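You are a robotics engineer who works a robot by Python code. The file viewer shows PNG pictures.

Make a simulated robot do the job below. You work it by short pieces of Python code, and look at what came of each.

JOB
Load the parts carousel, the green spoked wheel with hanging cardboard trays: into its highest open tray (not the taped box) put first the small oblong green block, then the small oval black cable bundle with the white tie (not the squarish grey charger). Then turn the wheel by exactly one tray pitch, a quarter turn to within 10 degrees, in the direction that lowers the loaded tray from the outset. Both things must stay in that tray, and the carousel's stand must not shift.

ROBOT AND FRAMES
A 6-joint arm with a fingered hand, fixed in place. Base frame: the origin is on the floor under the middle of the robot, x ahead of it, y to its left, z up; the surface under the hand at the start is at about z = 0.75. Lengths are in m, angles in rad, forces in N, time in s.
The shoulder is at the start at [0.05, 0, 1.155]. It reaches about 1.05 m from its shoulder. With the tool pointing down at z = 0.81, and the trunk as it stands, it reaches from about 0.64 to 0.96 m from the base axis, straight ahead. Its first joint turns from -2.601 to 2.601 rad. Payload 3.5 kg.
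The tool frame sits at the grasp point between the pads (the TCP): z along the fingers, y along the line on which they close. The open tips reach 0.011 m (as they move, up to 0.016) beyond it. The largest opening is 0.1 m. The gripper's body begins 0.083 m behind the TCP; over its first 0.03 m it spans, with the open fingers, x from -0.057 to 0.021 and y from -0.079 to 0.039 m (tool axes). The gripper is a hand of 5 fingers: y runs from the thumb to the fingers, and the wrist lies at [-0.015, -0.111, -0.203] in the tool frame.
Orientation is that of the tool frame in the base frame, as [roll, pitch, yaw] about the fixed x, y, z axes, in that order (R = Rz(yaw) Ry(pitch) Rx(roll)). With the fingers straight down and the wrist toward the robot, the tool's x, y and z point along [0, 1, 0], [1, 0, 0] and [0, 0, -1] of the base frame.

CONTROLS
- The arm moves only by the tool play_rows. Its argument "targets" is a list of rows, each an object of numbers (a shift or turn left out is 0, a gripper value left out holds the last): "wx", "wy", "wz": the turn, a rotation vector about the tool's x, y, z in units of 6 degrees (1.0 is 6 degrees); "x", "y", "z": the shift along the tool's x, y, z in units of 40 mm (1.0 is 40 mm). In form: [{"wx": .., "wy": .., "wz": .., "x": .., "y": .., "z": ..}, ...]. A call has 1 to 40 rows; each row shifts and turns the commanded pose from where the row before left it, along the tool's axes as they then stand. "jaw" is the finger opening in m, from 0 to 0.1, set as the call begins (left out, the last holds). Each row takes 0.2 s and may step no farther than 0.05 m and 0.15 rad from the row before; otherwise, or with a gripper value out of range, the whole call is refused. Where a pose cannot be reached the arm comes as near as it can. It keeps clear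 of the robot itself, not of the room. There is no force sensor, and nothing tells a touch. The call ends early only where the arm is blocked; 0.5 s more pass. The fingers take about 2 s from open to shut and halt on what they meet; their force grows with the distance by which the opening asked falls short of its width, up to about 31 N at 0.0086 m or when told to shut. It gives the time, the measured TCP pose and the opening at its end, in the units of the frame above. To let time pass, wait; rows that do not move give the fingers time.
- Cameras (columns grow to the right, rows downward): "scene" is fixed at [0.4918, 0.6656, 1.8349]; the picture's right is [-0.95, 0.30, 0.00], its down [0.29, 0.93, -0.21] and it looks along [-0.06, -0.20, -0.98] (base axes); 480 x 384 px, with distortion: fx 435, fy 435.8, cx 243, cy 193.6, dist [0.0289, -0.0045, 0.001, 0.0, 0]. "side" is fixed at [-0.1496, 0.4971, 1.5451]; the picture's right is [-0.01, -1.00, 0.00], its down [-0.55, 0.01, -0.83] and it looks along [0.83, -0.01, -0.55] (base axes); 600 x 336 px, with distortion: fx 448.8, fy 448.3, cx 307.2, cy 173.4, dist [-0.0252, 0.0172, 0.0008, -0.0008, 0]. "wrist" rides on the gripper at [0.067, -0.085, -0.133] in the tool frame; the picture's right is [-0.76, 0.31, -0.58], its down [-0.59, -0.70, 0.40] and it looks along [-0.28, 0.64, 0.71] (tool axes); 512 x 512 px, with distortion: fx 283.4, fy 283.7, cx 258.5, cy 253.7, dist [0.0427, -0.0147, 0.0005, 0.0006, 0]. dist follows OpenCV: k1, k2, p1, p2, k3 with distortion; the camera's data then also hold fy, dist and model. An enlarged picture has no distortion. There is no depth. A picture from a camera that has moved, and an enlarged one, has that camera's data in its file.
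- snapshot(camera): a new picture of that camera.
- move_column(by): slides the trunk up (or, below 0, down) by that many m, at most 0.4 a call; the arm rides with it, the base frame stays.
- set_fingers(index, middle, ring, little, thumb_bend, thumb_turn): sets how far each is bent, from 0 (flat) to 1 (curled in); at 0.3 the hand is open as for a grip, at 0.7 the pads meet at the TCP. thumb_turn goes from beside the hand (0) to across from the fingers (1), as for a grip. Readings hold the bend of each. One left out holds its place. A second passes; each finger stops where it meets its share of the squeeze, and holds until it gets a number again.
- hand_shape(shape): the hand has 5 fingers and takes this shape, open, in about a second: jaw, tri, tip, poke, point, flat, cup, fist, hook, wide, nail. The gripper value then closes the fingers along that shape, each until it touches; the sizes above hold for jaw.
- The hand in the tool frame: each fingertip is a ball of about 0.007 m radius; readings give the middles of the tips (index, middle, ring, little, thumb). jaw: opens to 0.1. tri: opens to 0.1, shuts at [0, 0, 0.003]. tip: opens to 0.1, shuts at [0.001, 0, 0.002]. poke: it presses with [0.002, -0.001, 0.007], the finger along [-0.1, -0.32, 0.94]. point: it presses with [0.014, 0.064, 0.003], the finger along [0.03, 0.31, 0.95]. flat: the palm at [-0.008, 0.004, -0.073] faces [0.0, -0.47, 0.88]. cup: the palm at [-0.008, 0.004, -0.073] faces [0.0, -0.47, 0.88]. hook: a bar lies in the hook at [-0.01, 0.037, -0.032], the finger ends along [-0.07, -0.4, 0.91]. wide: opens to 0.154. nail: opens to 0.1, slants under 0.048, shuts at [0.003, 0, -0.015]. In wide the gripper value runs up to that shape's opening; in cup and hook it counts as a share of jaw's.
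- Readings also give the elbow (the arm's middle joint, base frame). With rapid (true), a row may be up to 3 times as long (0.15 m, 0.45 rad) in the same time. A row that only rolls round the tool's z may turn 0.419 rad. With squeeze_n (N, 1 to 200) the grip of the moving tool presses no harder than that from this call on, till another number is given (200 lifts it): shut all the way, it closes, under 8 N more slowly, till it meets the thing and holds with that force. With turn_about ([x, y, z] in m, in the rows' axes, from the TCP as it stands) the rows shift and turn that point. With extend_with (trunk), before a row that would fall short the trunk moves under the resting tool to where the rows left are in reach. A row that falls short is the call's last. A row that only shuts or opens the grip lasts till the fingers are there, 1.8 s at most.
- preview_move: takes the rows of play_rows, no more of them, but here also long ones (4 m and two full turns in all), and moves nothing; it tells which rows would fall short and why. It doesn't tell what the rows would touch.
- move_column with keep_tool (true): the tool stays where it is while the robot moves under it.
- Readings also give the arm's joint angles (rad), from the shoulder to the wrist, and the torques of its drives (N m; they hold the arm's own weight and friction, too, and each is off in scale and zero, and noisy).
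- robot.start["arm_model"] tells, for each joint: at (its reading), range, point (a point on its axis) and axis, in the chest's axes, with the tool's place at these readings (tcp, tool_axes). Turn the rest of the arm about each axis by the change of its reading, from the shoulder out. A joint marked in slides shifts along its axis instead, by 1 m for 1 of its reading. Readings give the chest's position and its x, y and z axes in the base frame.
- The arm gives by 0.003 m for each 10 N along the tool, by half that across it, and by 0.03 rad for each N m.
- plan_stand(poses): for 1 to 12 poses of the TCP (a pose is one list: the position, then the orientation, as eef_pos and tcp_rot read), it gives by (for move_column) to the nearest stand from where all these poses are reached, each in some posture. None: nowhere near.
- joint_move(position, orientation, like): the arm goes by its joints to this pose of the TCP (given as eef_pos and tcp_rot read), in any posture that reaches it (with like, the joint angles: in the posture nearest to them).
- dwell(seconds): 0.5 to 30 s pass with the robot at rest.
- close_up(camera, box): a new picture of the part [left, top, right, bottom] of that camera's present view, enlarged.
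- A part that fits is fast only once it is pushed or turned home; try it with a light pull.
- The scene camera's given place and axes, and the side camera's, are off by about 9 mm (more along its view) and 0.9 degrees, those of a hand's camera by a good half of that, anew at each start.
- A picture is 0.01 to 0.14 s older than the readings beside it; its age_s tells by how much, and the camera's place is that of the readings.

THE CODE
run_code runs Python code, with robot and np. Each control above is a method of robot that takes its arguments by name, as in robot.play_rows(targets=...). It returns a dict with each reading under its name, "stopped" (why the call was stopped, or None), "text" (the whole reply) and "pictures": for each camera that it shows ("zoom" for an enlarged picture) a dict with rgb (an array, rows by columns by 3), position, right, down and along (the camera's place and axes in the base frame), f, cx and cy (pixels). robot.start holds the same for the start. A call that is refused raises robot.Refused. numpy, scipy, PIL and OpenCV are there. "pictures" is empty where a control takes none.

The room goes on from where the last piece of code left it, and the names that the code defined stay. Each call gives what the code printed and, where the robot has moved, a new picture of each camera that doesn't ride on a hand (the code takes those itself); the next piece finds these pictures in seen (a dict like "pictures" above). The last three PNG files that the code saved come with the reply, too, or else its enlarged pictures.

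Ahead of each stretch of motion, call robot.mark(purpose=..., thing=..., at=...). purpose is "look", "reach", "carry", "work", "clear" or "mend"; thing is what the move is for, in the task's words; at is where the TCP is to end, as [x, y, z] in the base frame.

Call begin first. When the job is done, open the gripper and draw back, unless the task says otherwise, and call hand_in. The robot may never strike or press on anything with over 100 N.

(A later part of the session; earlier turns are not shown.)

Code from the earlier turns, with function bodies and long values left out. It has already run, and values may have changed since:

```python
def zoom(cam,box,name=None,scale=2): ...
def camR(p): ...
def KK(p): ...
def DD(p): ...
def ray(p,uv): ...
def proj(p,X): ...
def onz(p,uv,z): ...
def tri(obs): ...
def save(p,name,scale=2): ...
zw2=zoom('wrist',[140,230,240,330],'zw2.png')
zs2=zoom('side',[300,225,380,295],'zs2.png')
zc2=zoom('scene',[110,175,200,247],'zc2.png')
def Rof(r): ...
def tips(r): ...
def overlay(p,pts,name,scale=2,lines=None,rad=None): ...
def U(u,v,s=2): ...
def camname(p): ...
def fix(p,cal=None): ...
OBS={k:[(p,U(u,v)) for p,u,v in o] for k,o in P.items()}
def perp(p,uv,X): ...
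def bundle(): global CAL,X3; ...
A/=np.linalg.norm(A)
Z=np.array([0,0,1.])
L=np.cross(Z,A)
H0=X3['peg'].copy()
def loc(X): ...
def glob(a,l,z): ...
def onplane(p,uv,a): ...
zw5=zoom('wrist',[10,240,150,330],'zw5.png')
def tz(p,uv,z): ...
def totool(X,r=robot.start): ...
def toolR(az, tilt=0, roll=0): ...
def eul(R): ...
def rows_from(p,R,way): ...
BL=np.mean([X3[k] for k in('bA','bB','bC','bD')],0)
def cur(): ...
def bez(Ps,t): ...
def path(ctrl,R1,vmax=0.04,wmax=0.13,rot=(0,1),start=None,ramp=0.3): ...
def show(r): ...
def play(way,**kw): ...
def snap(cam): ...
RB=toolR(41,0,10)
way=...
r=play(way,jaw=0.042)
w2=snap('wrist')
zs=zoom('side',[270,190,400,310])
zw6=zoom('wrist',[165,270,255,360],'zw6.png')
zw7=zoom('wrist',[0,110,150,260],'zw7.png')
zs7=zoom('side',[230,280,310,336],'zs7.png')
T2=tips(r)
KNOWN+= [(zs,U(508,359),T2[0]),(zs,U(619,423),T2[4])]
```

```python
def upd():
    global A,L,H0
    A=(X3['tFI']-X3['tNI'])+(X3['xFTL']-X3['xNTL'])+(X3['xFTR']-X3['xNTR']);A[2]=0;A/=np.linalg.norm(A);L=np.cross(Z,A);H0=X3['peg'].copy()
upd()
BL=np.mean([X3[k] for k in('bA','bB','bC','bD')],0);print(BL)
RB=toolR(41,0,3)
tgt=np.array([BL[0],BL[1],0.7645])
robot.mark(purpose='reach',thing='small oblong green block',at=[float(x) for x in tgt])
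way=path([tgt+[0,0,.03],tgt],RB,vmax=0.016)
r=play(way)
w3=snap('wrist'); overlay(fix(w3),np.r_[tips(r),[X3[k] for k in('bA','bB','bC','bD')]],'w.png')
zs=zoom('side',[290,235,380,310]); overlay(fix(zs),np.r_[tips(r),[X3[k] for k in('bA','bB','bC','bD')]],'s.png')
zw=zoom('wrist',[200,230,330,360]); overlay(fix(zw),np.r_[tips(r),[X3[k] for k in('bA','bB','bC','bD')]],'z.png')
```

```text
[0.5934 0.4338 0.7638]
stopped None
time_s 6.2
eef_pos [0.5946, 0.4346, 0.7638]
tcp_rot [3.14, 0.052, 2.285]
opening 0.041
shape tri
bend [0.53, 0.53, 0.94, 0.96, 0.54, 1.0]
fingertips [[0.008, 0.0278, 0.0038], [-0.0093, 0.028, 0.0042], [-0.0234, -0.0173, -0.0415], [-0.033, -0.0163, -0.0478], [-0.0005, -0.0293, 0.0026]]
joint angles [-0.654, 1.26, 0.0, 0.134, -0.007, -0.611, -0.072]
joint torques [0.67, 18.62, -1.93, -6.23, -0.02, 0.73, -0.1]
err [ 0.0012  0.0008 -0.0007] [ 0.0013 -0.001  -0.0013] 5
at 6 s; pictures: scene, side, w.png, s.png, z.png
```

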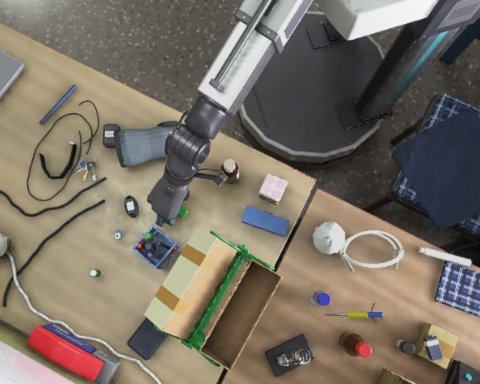

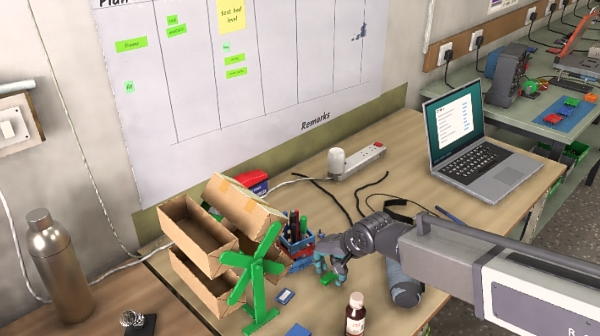

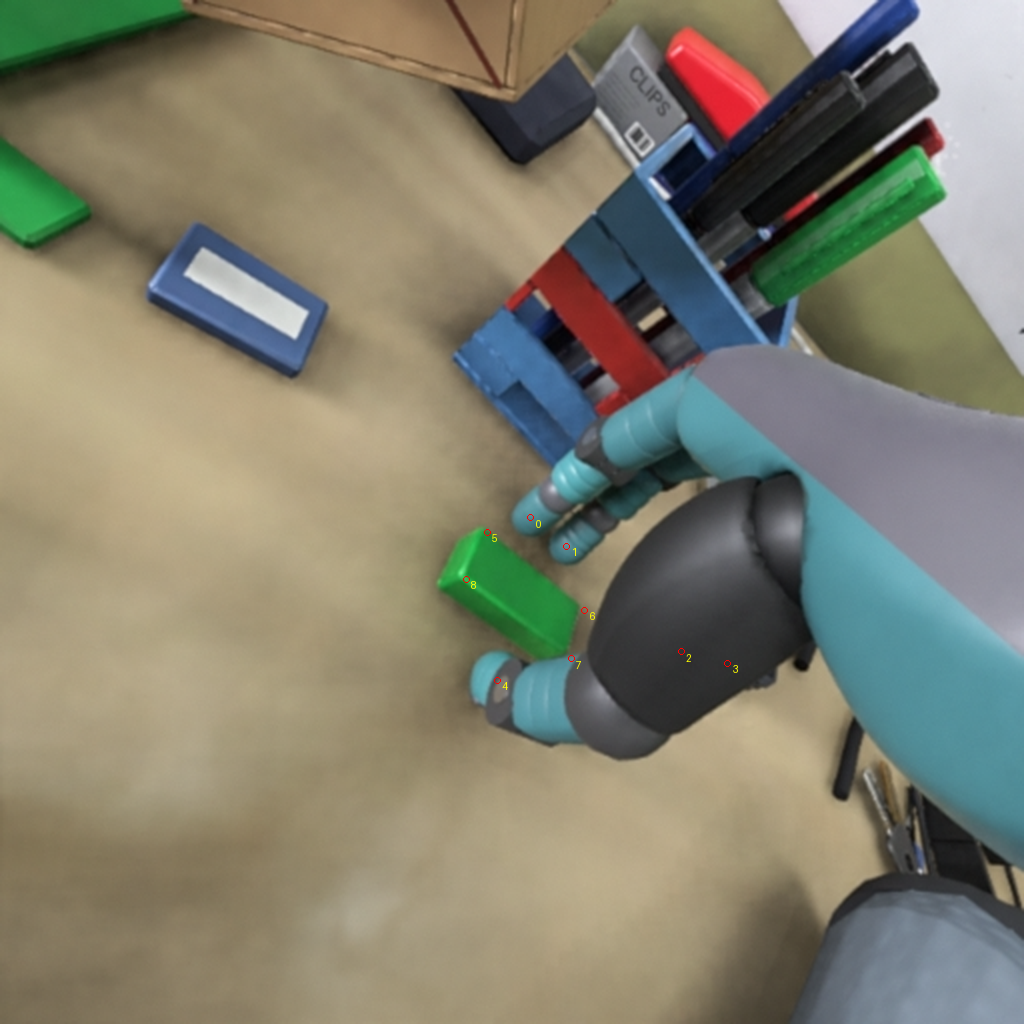

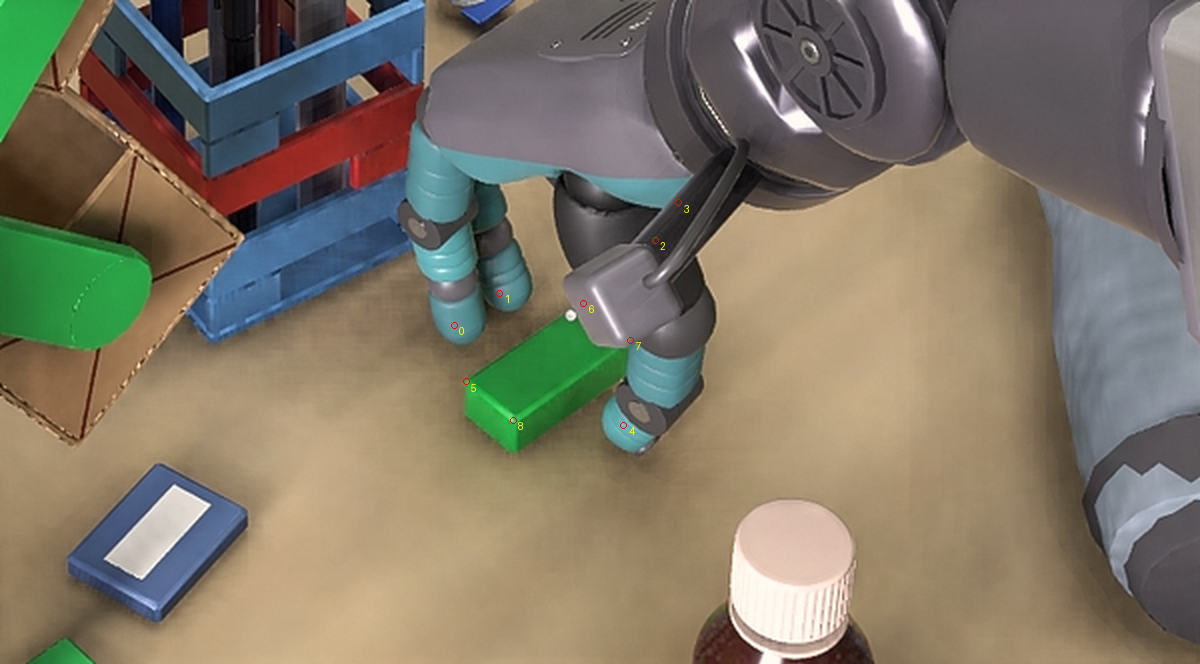

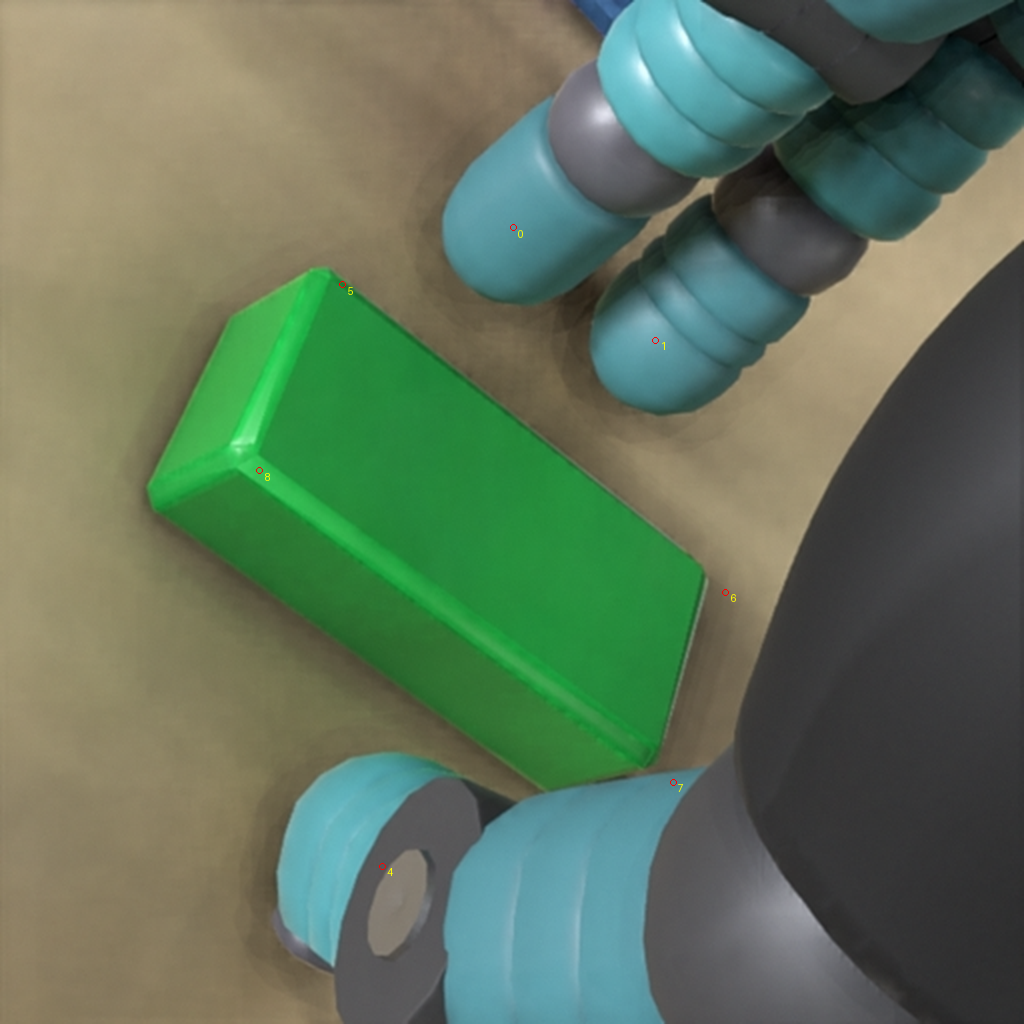

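```python
OBS['bA'].append((zw,U(320,272)));OBS['bB'].append((zw,U(703,572)));OBS['bC'].append((zw,U(648,760)));OBS['bD'].append((zw,U(242,453)))
r=robot.play_rows(targets=[{}],jaw=0.0,squeeze_n=8); show(r)
zw=zoom('wrist',[200,230,330,360]); overlay(fix(zw),np.r_[tips(r),[X3[k] for k in('bA','bB','bC','bD')]],'z.png')
zs=zoom('side',[290,235,380,310]); overlay(fix(zs),np.r_[tips(r),[X3[k] for k in('bA','bB','bC','bD')]],'s.png')
```

```text
stopped None
time_s 7.7
eef_pos [0.5944, 0.4347, 0.7638]
tcp_rot [3.14, 0.052, 2.285]
opening 0.0162
shape tri
bend [0.63, 0.63, 0.95, 0.97, 0.64, 1.0]
fingertips [[0.0091, 0.0159, 0.0046], [-0.0085, 0.0152, 0.004], [-0.0225, -0.0163, -0.0435], [-0.0322, -0.0174, -0.051], [0.0004, -0.0148, 0.0028]]
joint angles [-0.654, 1.26, 0.0, 0.134, -0.009, -0.611, -0.072]
joint torques [1.06, 18.38, -1.8, -5.77, 0.1, 0.77, -0.17]
at 8 s; pictures: scene, side, z.png, s.png
```

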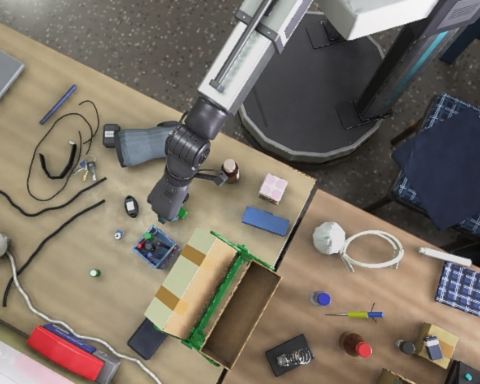

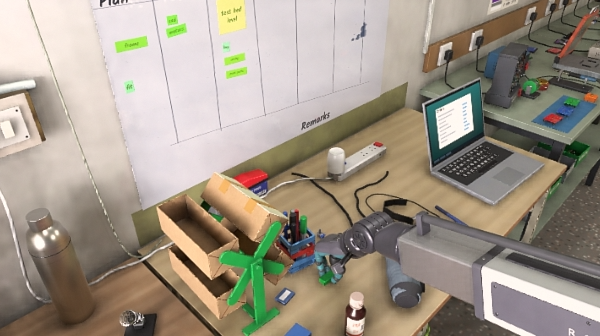

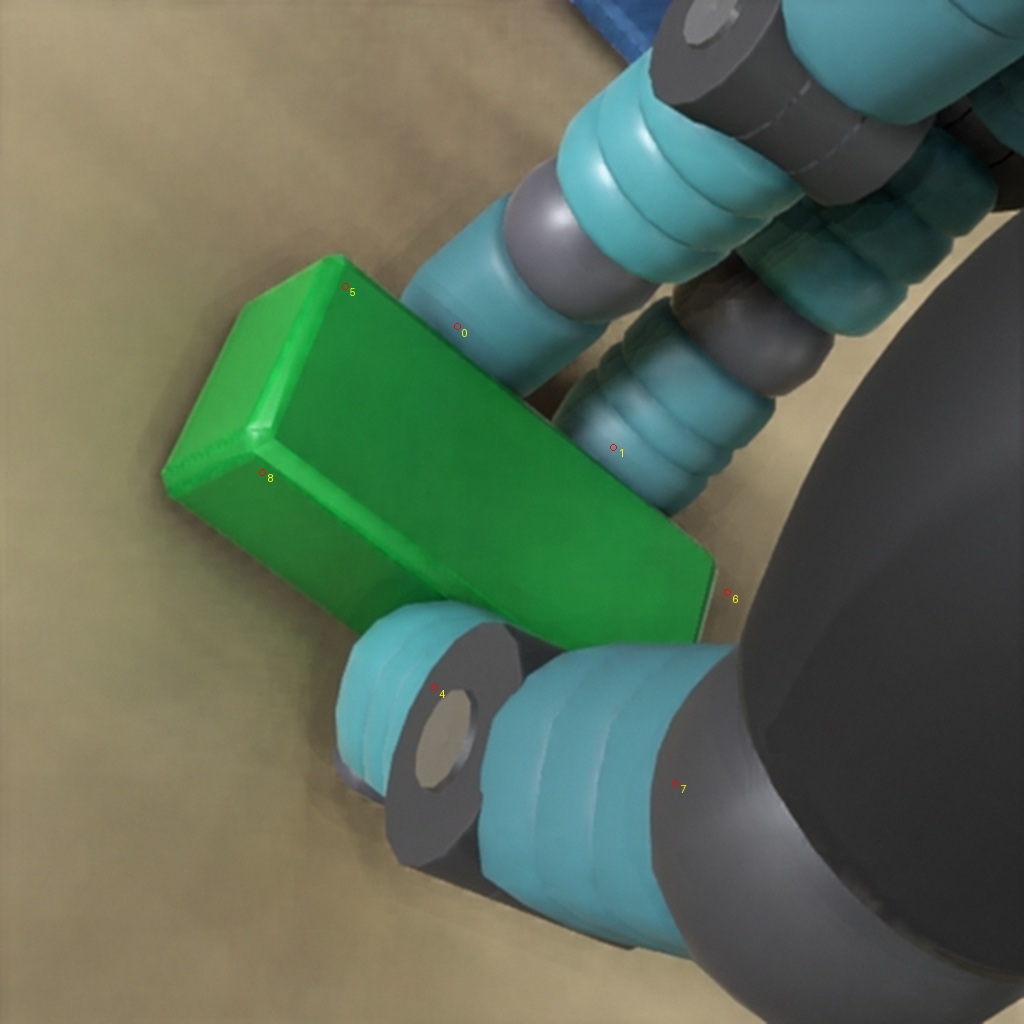

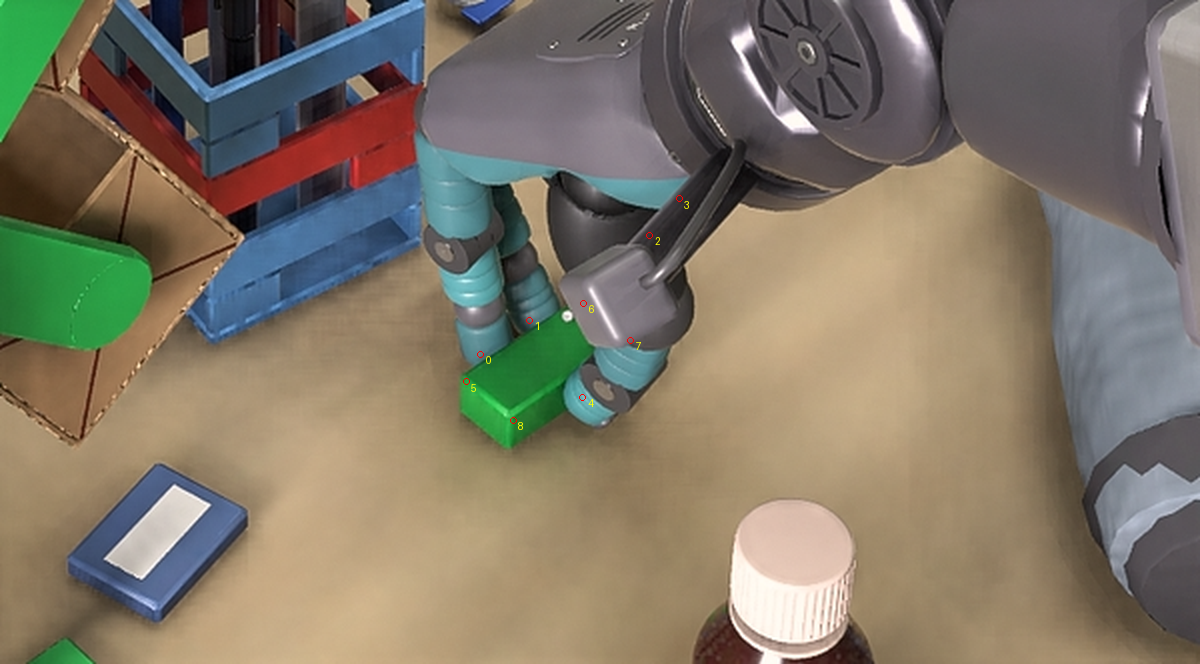

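```python
for k in ('tNI','tNO','tFI','xNTL','xNTR'): print(k,loc(X3[k]))
az=np.degrees(np.arctan2(A[1],A[0]))
lc=(loc(X3['tNI'])[1]+loc(X3['tNO'])[1])/2
RT=toolR(az,0,9)
def G(a,l,zabs): X=glob(a,l,0); X[2]=zabs; return X
p,_=cur(); la=loc(p)
way=path([G(la[0]-.005,la[1],1.05),G(la[0]-.01,la[1],1.17),G(.152,lc,1.16),G(.152,lc-.001,1.028)],RT,vmax=0.042,rot=(.3,.9),ramp=.3)
for q,_ in way: print(loc(q)+[0,0,H0[2]])
print(robot.preview_move(targets=rows_from(*cur(),way))['text'])
```

```text
tNI [0.0201 0.0279 0.0783]
tNO [0.0199 0.0922 0.0784]
tFI [0.2075 0.0281 0.0785]
xNTL [ 0.0199 -0.0459  0.0986]
xNTR [ 0.02   -0.0951  0.0557]
[-0.0029 -0.1947  0.7731]
[-0.0032 -0.1947  0.7891]
[-0.0036 -0.1947  0.8117]
[-0.004  -0.1944  0.841 ]
[-0.0042 -0.1935  0.8769]
[-0.0037 -0.1915  0.9168]
[-0.002  -0.1875  0.9565]
[ 0.0015 -0.1805  0.9956]
[ 0.008  -0.1691  1.0332]
[ 0.0184 -0.1514  1.0674]
[ 0.0334 -0.1268  1.0948]
[ 0.0522 -0.0966  1.1127]
[ 0.073  -0.0636  1.1207]
[ 0.0944 -0.03    1.1196]
[0.1152 0.0025 1.1098]
[0.1323 0.0291 1.0929]
[0.1437 0.0466 1.0726]
[0.1496 0.0556 1.0528]
[0.1517 0.0587 1.0373]
[0.152  0.0591 1.028 ]
every row is in reach
fingertips at the last pose, as now bent (base frame): [[0.545, 0.743, 1.022], [0.557, 0.73, 1.024], [0.537, 0.703, 1.073], [0.543, 0.697, 1.083], [0.528, 0.716, 1.024]]
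at 8 s; pictures: scene, side
```

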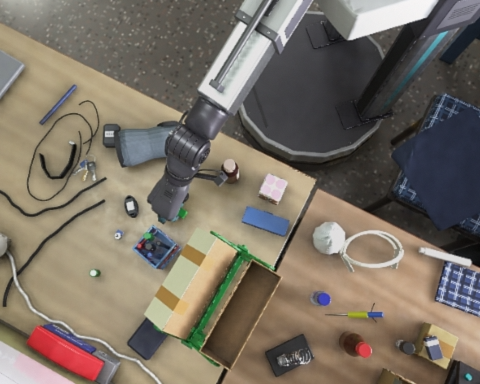

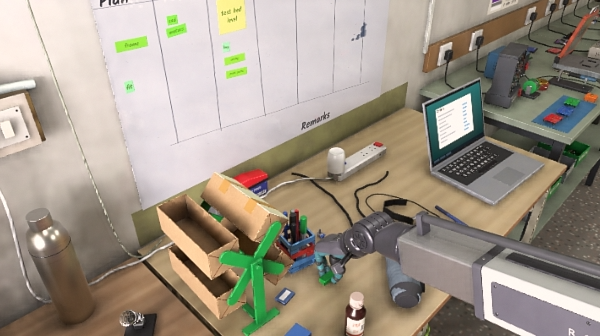

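```python
robot.mark(purpose='carry',thing='small oblong green block',at=[float(x) for x in G(.152,lc,0.963)])
r=play(way)
def traylines(th=None):
    a0,a1=0.020,0.2075; l0,l1=0.028,0.0922; z1=0.0784; z0=0.0184
    Ls=[]
    for z in (z0,z1): Ls.append(np.array([glob(a0,l0,z),glob(a1,l0,z),glob(a1,l1,z),glob(a0,l1,z),glob(a0,l0,z)]))
    out=[]
    for Lq in Ls:
        for i in range(4): out.append(np.linspace(Lq[i],Lq[i+1],12))
    return out
w4=snap('wrist'); overlay(fix(w4),tips(r),'w.png',lines=traylines())
zs=zoom('side',[140,140,300,270]); overlay(fix(zs),tips(r),'s.png',lines=traylines())
zc=zoom('scene',[170,240,320,380]); overlay(fix(zc),tips(r),'z.png',lines=traylines())
```

```text
stopped None
time_s 12.1
eef_pos [0.5381, 0.727, 1.0265]
tcp_rot [-3.134, 0.16, 2.311]
opening 0.0156
shape tri
bend [0.63, 0.64, 1.0, 1.0, 0.64, 1.0]
fingertips [[0.0087, 0.0146, 0.0039], [-0.0096, 0.0145, 0.0037], [-0.0228, -0.0199, -0.0556], [-0.0324, -0.0166, -0.0618], [0.0018, -0.0155, 0.0025]]
joint angles [-1.031, 1.67, 0.0, 0.297, -0.333, -1.098, 0.304]
joint torques [1.0, 24.7, -1.66, 3.26, -0.2, 0.69, -0.06]
err [-0.0007  0.0002 -0.0015] [-0.0072  0.0036  0.0033] 20
at 12 s; pictures: scene, side, w.png, s.png, z.png
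```

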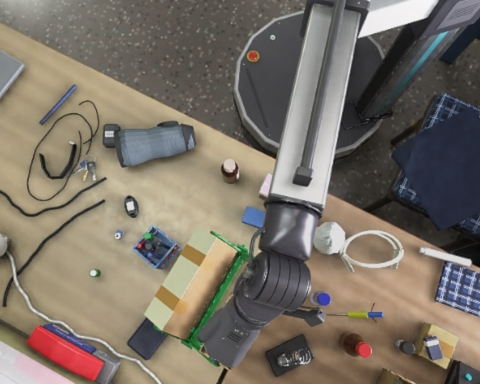

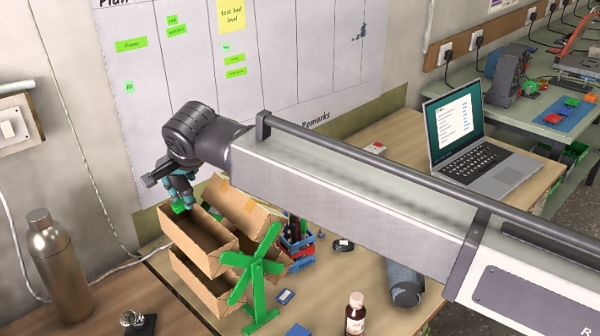

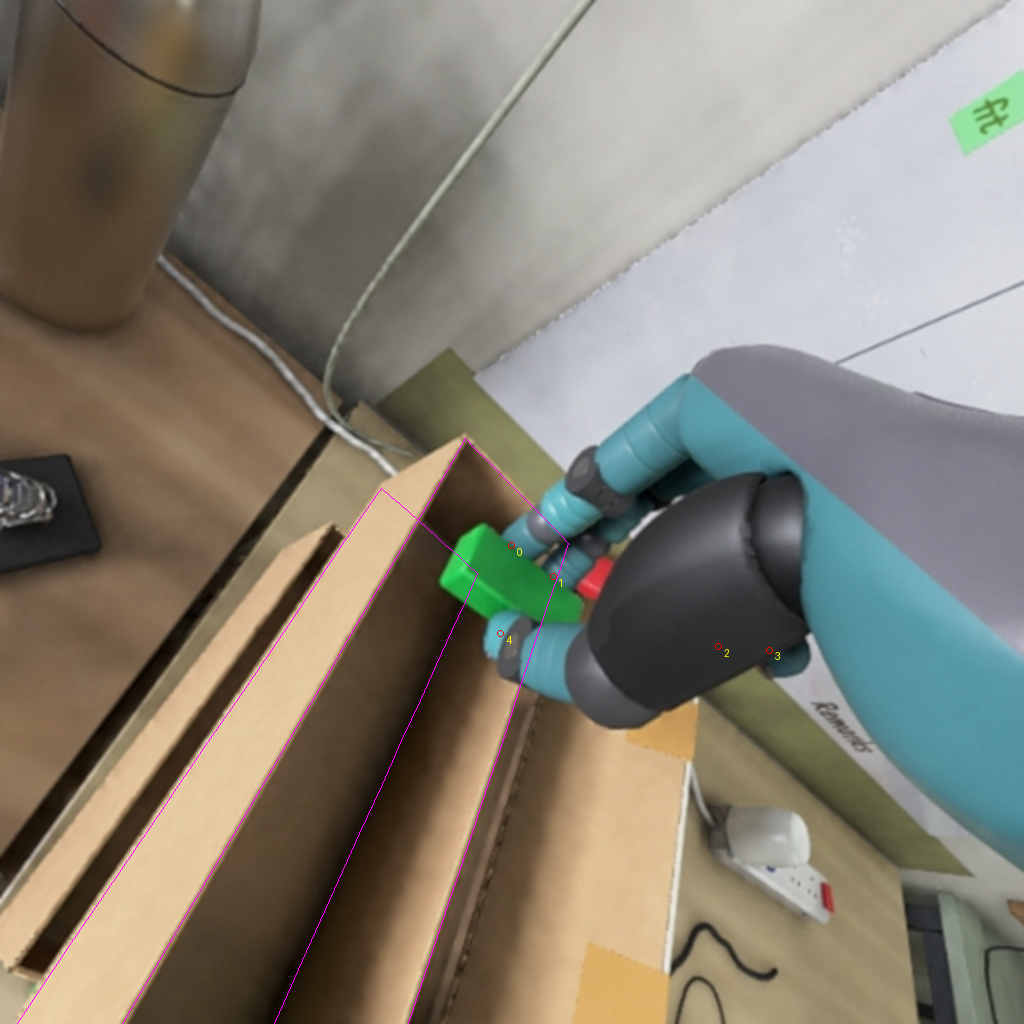

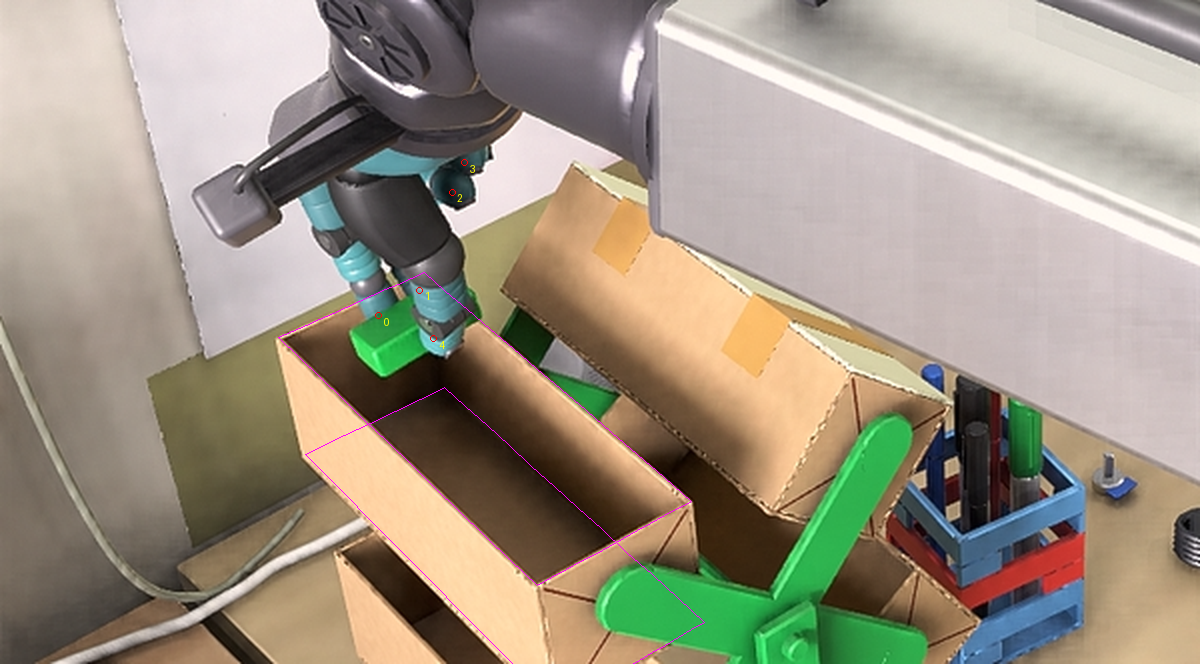

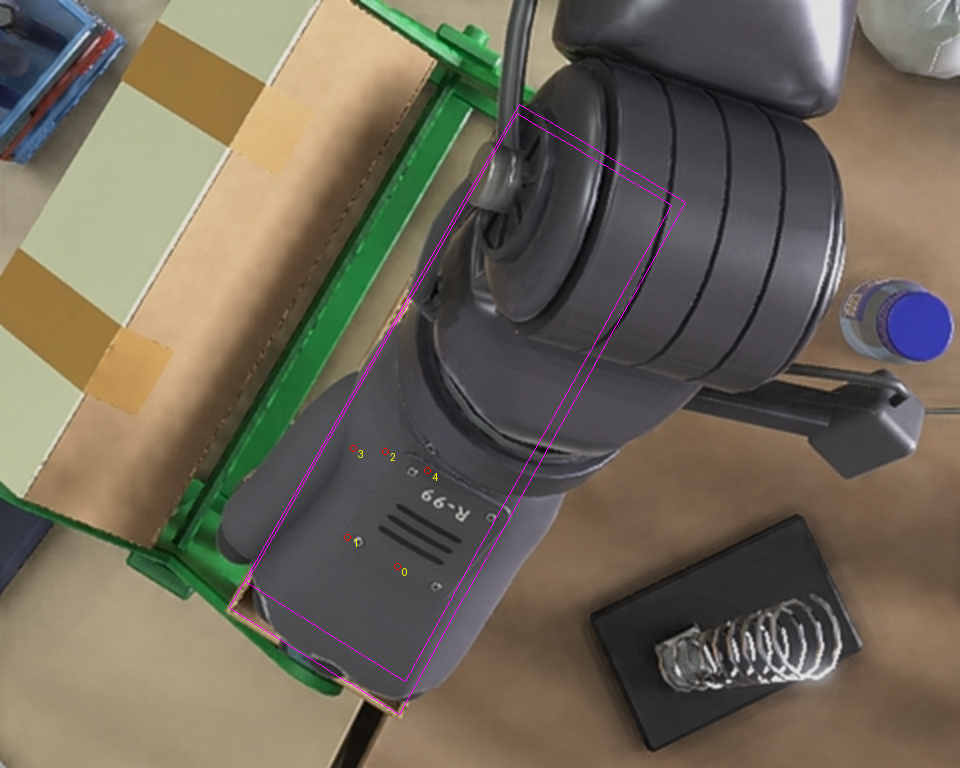

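```python
tg=G(.150,lc-.001,0.9635)
way=path([tg],RT,vmax=0.016)
r=play(way)
w5=snap('wrist'); overlay(fix(w5),tips(r),'w.png',lines=traylines())
zs=zoom('side',[140,150,260,260]); overlay(fix(zs),tips(r),'s.png',lines=traylines())
```

```text
stopped None
time_s 13.6
eef_pos [0.5377, 0.7261, 0.9631]
tcp_rot [-3.141, 0.157, 2.311]
opening 0.0155
shape tri
bend [0.63, 0.64, 1.0, 1.0, 0.64, 1.0]
fingertips [[0.0087, 0.0146, 0.0039], [-0.0096, 0.0145, 0.0037], [-0.0228, -0.0199, -0.0556], [-0.0324, -0.0166, -0.0618], [0.0018, -0.0155, 0.0025]]
joint angles [-1.031, 1.588, 0.0, 0.29, -0.349, -1.014, 0.337]
joint torques [1.2, 24.79, -1.92, 1.18, -0.2, 0.63, -0.07]
err [ 0.0004  0.0007 -0.0004] [-0.0003  0.0005  0.0044] 6
at 14 s; pictures: scene, side, w.png, s.png
```

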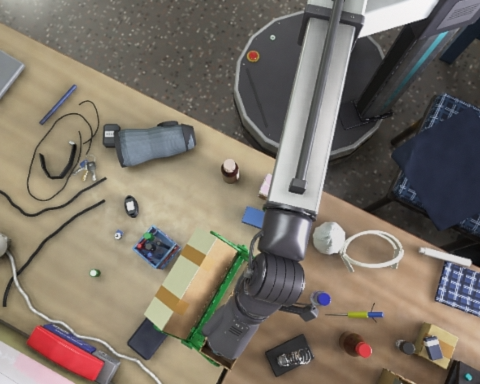

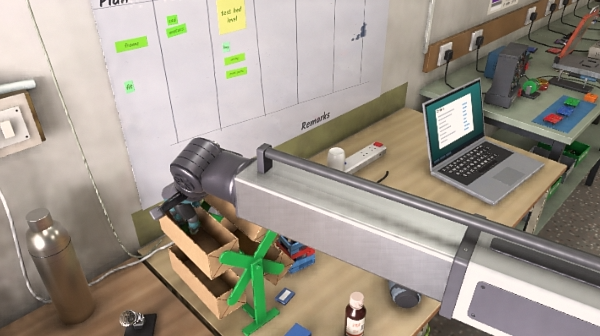

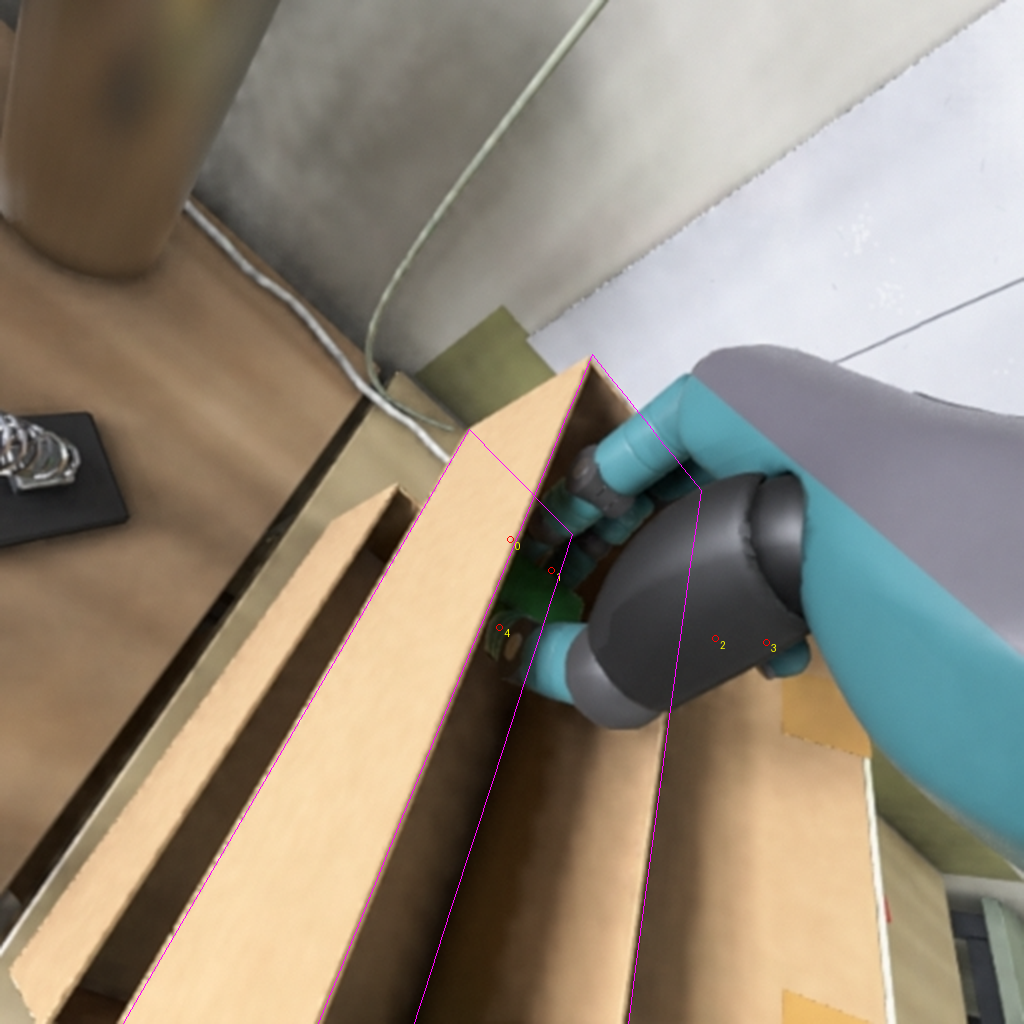

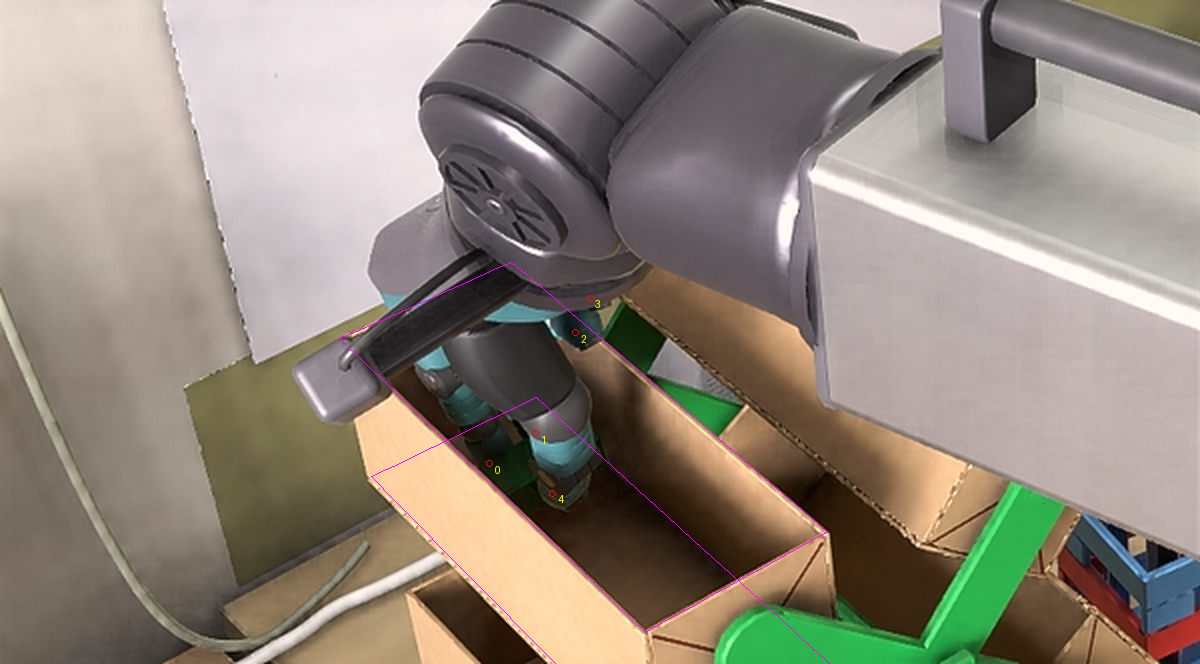

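```python
robot.mark(purpose='clear',thing='small oblong green block',at=[float(x) for x in G(.148,lc,1.04)])
r=robot.play_rows(targets=[{}],jaw=0.030); show(r)
r=play(path([G(.148,lc-.001,1.04)],RT,vmax=0.025))
w6=snap('wrist'); overlay(fix(w6),tips(r),'w.png',lines=traylines())
zs=zoom('side',[140,170,300,300]); overlay(fix(zs),tips(r),'s.png',lines=traylines())
```

```text
stopped None
time_s 15.3
eef_pos [0.5379, 0.7253, 0.9643]
tcp_rot [-3.141, 0.157, 2.311]
opening 0.0288
shape tri
bend [0.57, 0.58, 0.94, 0.97, 0.58, 1.0]
fingertips [[0.0092, 0.0217, 0.0044], [-0.0092, 0.0217, 0.0039], [-0.0239, -0.0165, -0.0404], [-0.0326, -0.0156, -0.0503], [0.0001, -0.0241, 0.0027]]
joint angles [-1.031, 1.588, 0.0, 0.29, -0.349, -1.014, 0.339]
joint torques [1.36, 24.16, -1.88, 1.44, -0.24, 0.6, -0.1]
stopped None
time_s 16.6
eef_pos [0.5353, 0.7235, 1.0393]
tcp_rot [-3.141, 0.157, 2.302]
opening 0.0289
shape tri
bend [0.57, 0.58, 0.93, 0.96, 0.58, 1.0]
fingertips [[0.0092, 0.0217, 0.0044], [-0.0092, 0.0217, 0.0039], [-0.0242, -0.0159, -0.0403], [-0.0329, -0.0163, -0.0492], [0.0001, -0.0241, 0.0027]]
joint angles [-1.033, 1.686, 0.0, 0.293, -0.339, -1.11, 0.312]
joint torques [0.64, 23.97, -1.61, 4.0, -0.24, 0.6, -0.07]
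err [-0.0006 -0.0006 -0.0007] [-0.0003  0.0005 -0.0046] 4
at 17 s; pictures: scene, side, w.png, s.png
```

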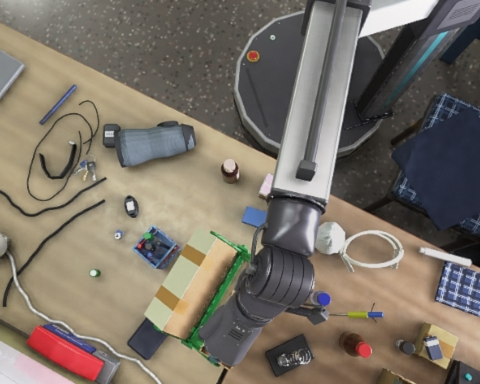

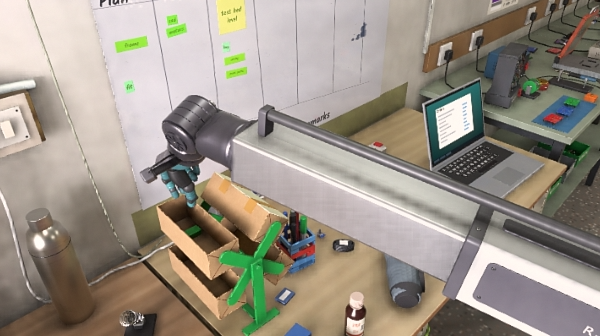

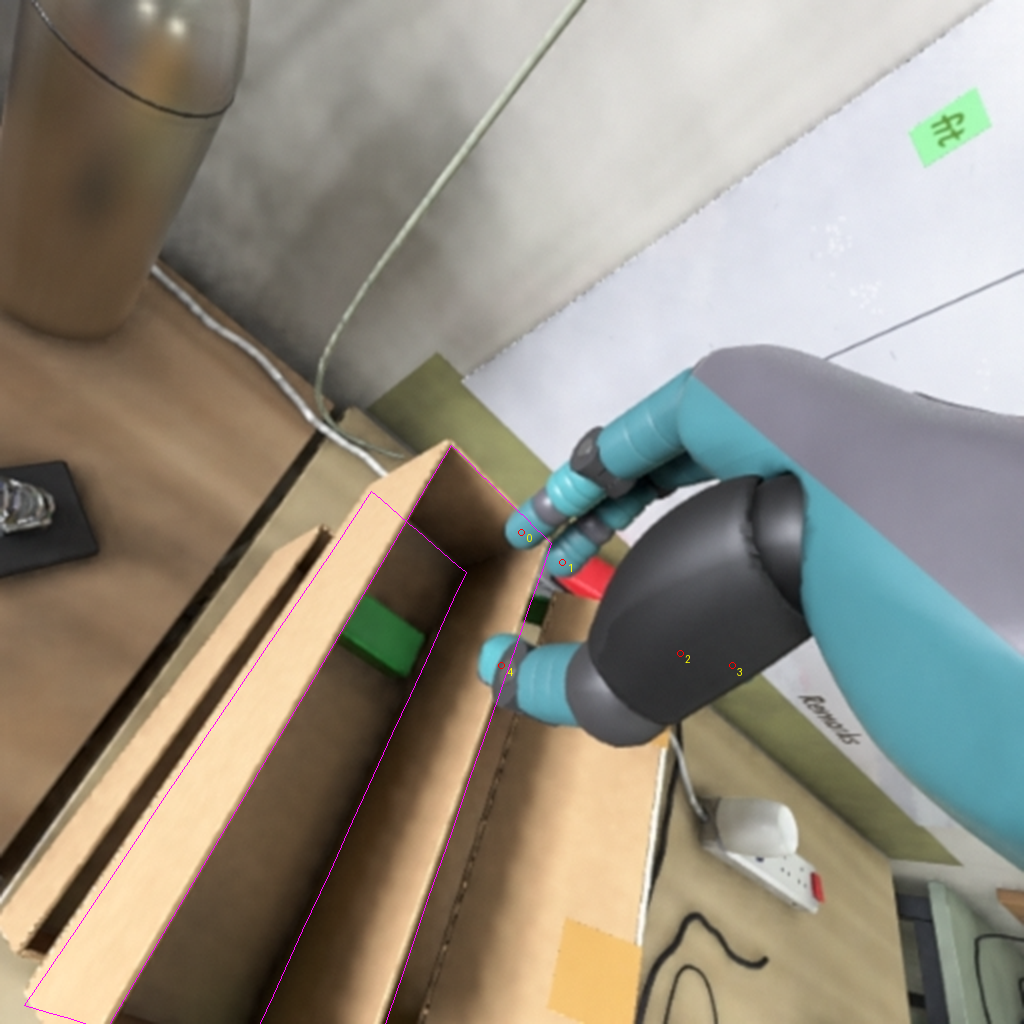

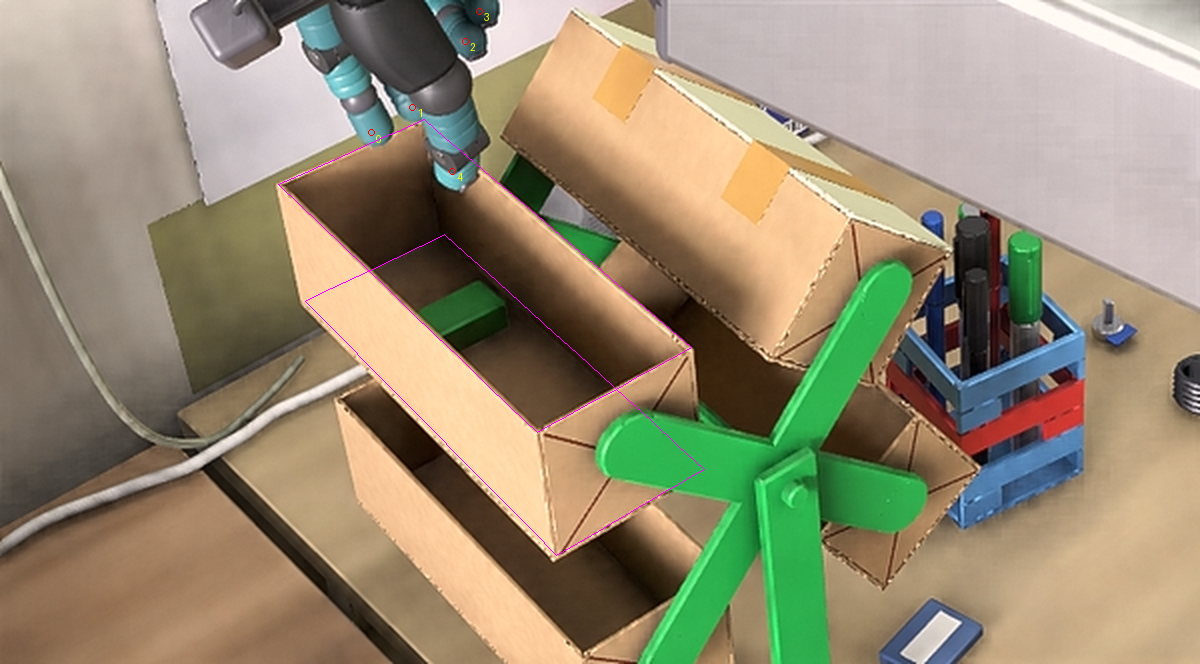

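```python
b1=tz(zc2,U(205,216),0.7725);b2=tz(zc2,U(235,440),0.7725);b3=tz(zc2,U(153,320),0.7725);b4=tz(zc2,U(272,320),0.7725)
print(b1,b2,b3,b4)
labs=np.array([X3['lab%d'%i] for i in (1,2,3,4)]); BU=labs.mean(0); d=labs[0]+labs[3]-labs[1]-labs[2]; azb=np.degrees(np.arctan2(d[1],d[0])); print(BU,azb,(b1+b2)/2,np.degrees(np.arctan2(*(b2-b1)[1::-1])),np.linalg.norm(b2-b1))
RU=toolR(85,0,4)
p,_=cur()
way=path([p+[0,0,.12],np.array([0.66,0.50,1.20]),np.array([BU[0],BU[1]-.01,1.08]),np.array([BU[0],BU[1],0.825])],RU,vmax=0.045,rot=(.1,.8))
for q,_ in way: print(q,loc(q)[:2])
print(robot.preview_move(targets=rows_from(*cur(),way))['text'])
```

```text
[0.6962 0.3659 0.7725] [0.7027 0.4185 0.7725] [0.7137 0.3859 0.7725] [0.6876 0.3941 0.7725]
[0.7003 0.3923 0.7722] 86.01952334792246 [0.6995 0.3922 0.7725] 83.04569976023004 0.053037214162010425
[0.5357 0.7228 1.0501] [0.147  0.0583]
[0.5382 0.7182 1.0684] [0.1458 0.0531]
[0.5454 0.7051 1.0912] [0.1423 0.0386]
[0.5585 0.6807 1.1133] [0.1357 0.0117]
[0.5771 0.6455 1.1299] [ 0.1259 -0.0268]
[0.5973 0.6064 1.137 ] [ 0.1146 -0.0693]
[0.6173 0.5667 1.135 ] [ 0.1028 -0.1122]
[0.6364 0.528  1.1241] [ 0.0909 -0.1538]
[0.6537 0.492  1.1044] [ 0.0796 -0.1921]
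[0.6684 0.4605 1.0765] [ 0.0694 -0.2252]
[0.68   0.4351 1.0418] [ 0.061  -0.2519]
[0.6885 0.4161 1.0024] [ 0.0545 -0.2717]
[0.6943 0.4032 0.9601] [ 0.0502 -0.2851]
[0.6978 0.3957 0.9177] [ 0.0477 -0.293 ]
[0.6994 0.3926 0.8823] [ 0.0468 -0.2964]
[0.7001 0.3918 0.8549] [ 0.0467 -0.2975]
[0.7003 0.3919 0.8358] [ 0.047  -0.2975]
[0.7003 0.3923 0.825 ] [ 0.0472 -0.2972]
every row is in reach
fingertips at the last pose, as now bent (base frame): [[0.694, 0.416, 0.819], [0.712, 0.415, 0.82], [0.721, 0.375, 0.865], [0.729, 0.375, 0.875], [0.699, 0.371, 0.82]]
at 17 s; pictures: scene, side
```

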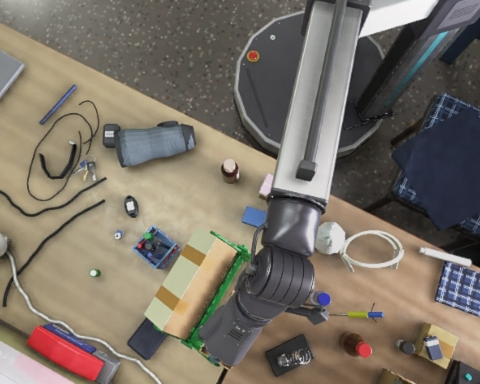

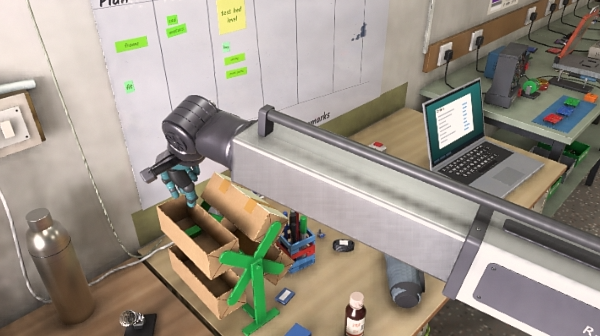

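```python
robot.mark(purpose='reach',thing='small oval black cable bundle with the white tie',at=[float(BU[0]),float(BU[1]),0.766])
r=play(way,jaw=0.074)
def ell(c,azd,z,a=.0265,b=.0137):
    t=np.linspace(0,2*np.pi,40); u=np.array([np.cos(np.radians(azd)),np.sin(np.radians(azd)),0]); v=np.cross(Z,u)
    return np.array([c[0],c[1],z])+np.outer(a*np.cos(t),u)+np.outer(b*np.sin(t),v)
w7=snap('wrist'); overlay(fix(w7),np.r_[tips(r),labs],'w.png',lines=[ell(BU,85,.772)])
zw8=zoom('wrist',[160,260,280,380]); overlay(fix(zw8),np.r_[tips(r),labs],'z.png',lines=[ell(BU,85,.772)])
zs=zoom('side',[300,195,400,275]); overlay(fix(zs),np.r_[tips(r),labs],'s.png')
```

```text
stopped None
time_s 20.6
eef_pos [0.7017, 0.3925, 0.8245]
tcp_rot [3.134, 0.07, 3.047]
opening 0.0723
shape tri
bend [0.41, 0.41, 0.93, 0.96, 0.41, 0.99]
fingertips [[0.0085, 0.0431, 0.0024], [-0.0083, 0.0433, 0.0032], [-0.0242, -0.0159, -0.0403], [-0.0329, -0.0163, -0.0492], [-0.0003, -0.045, 0.0034]]
joint angles [-0.41, 1.389, 0.0, 0.232, 0.616, -1.072, -1.304]
joint torques [1.16, 22.34, -1.71, -3.04, 0.5, 0.29, -0.13]
err [ 0.0014  0.0002 -0.0005] [ 0.0075 -0.0009 -0.0068] 18
at 21 s; pictures: scene, side, w.png, z.png, s.png
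```

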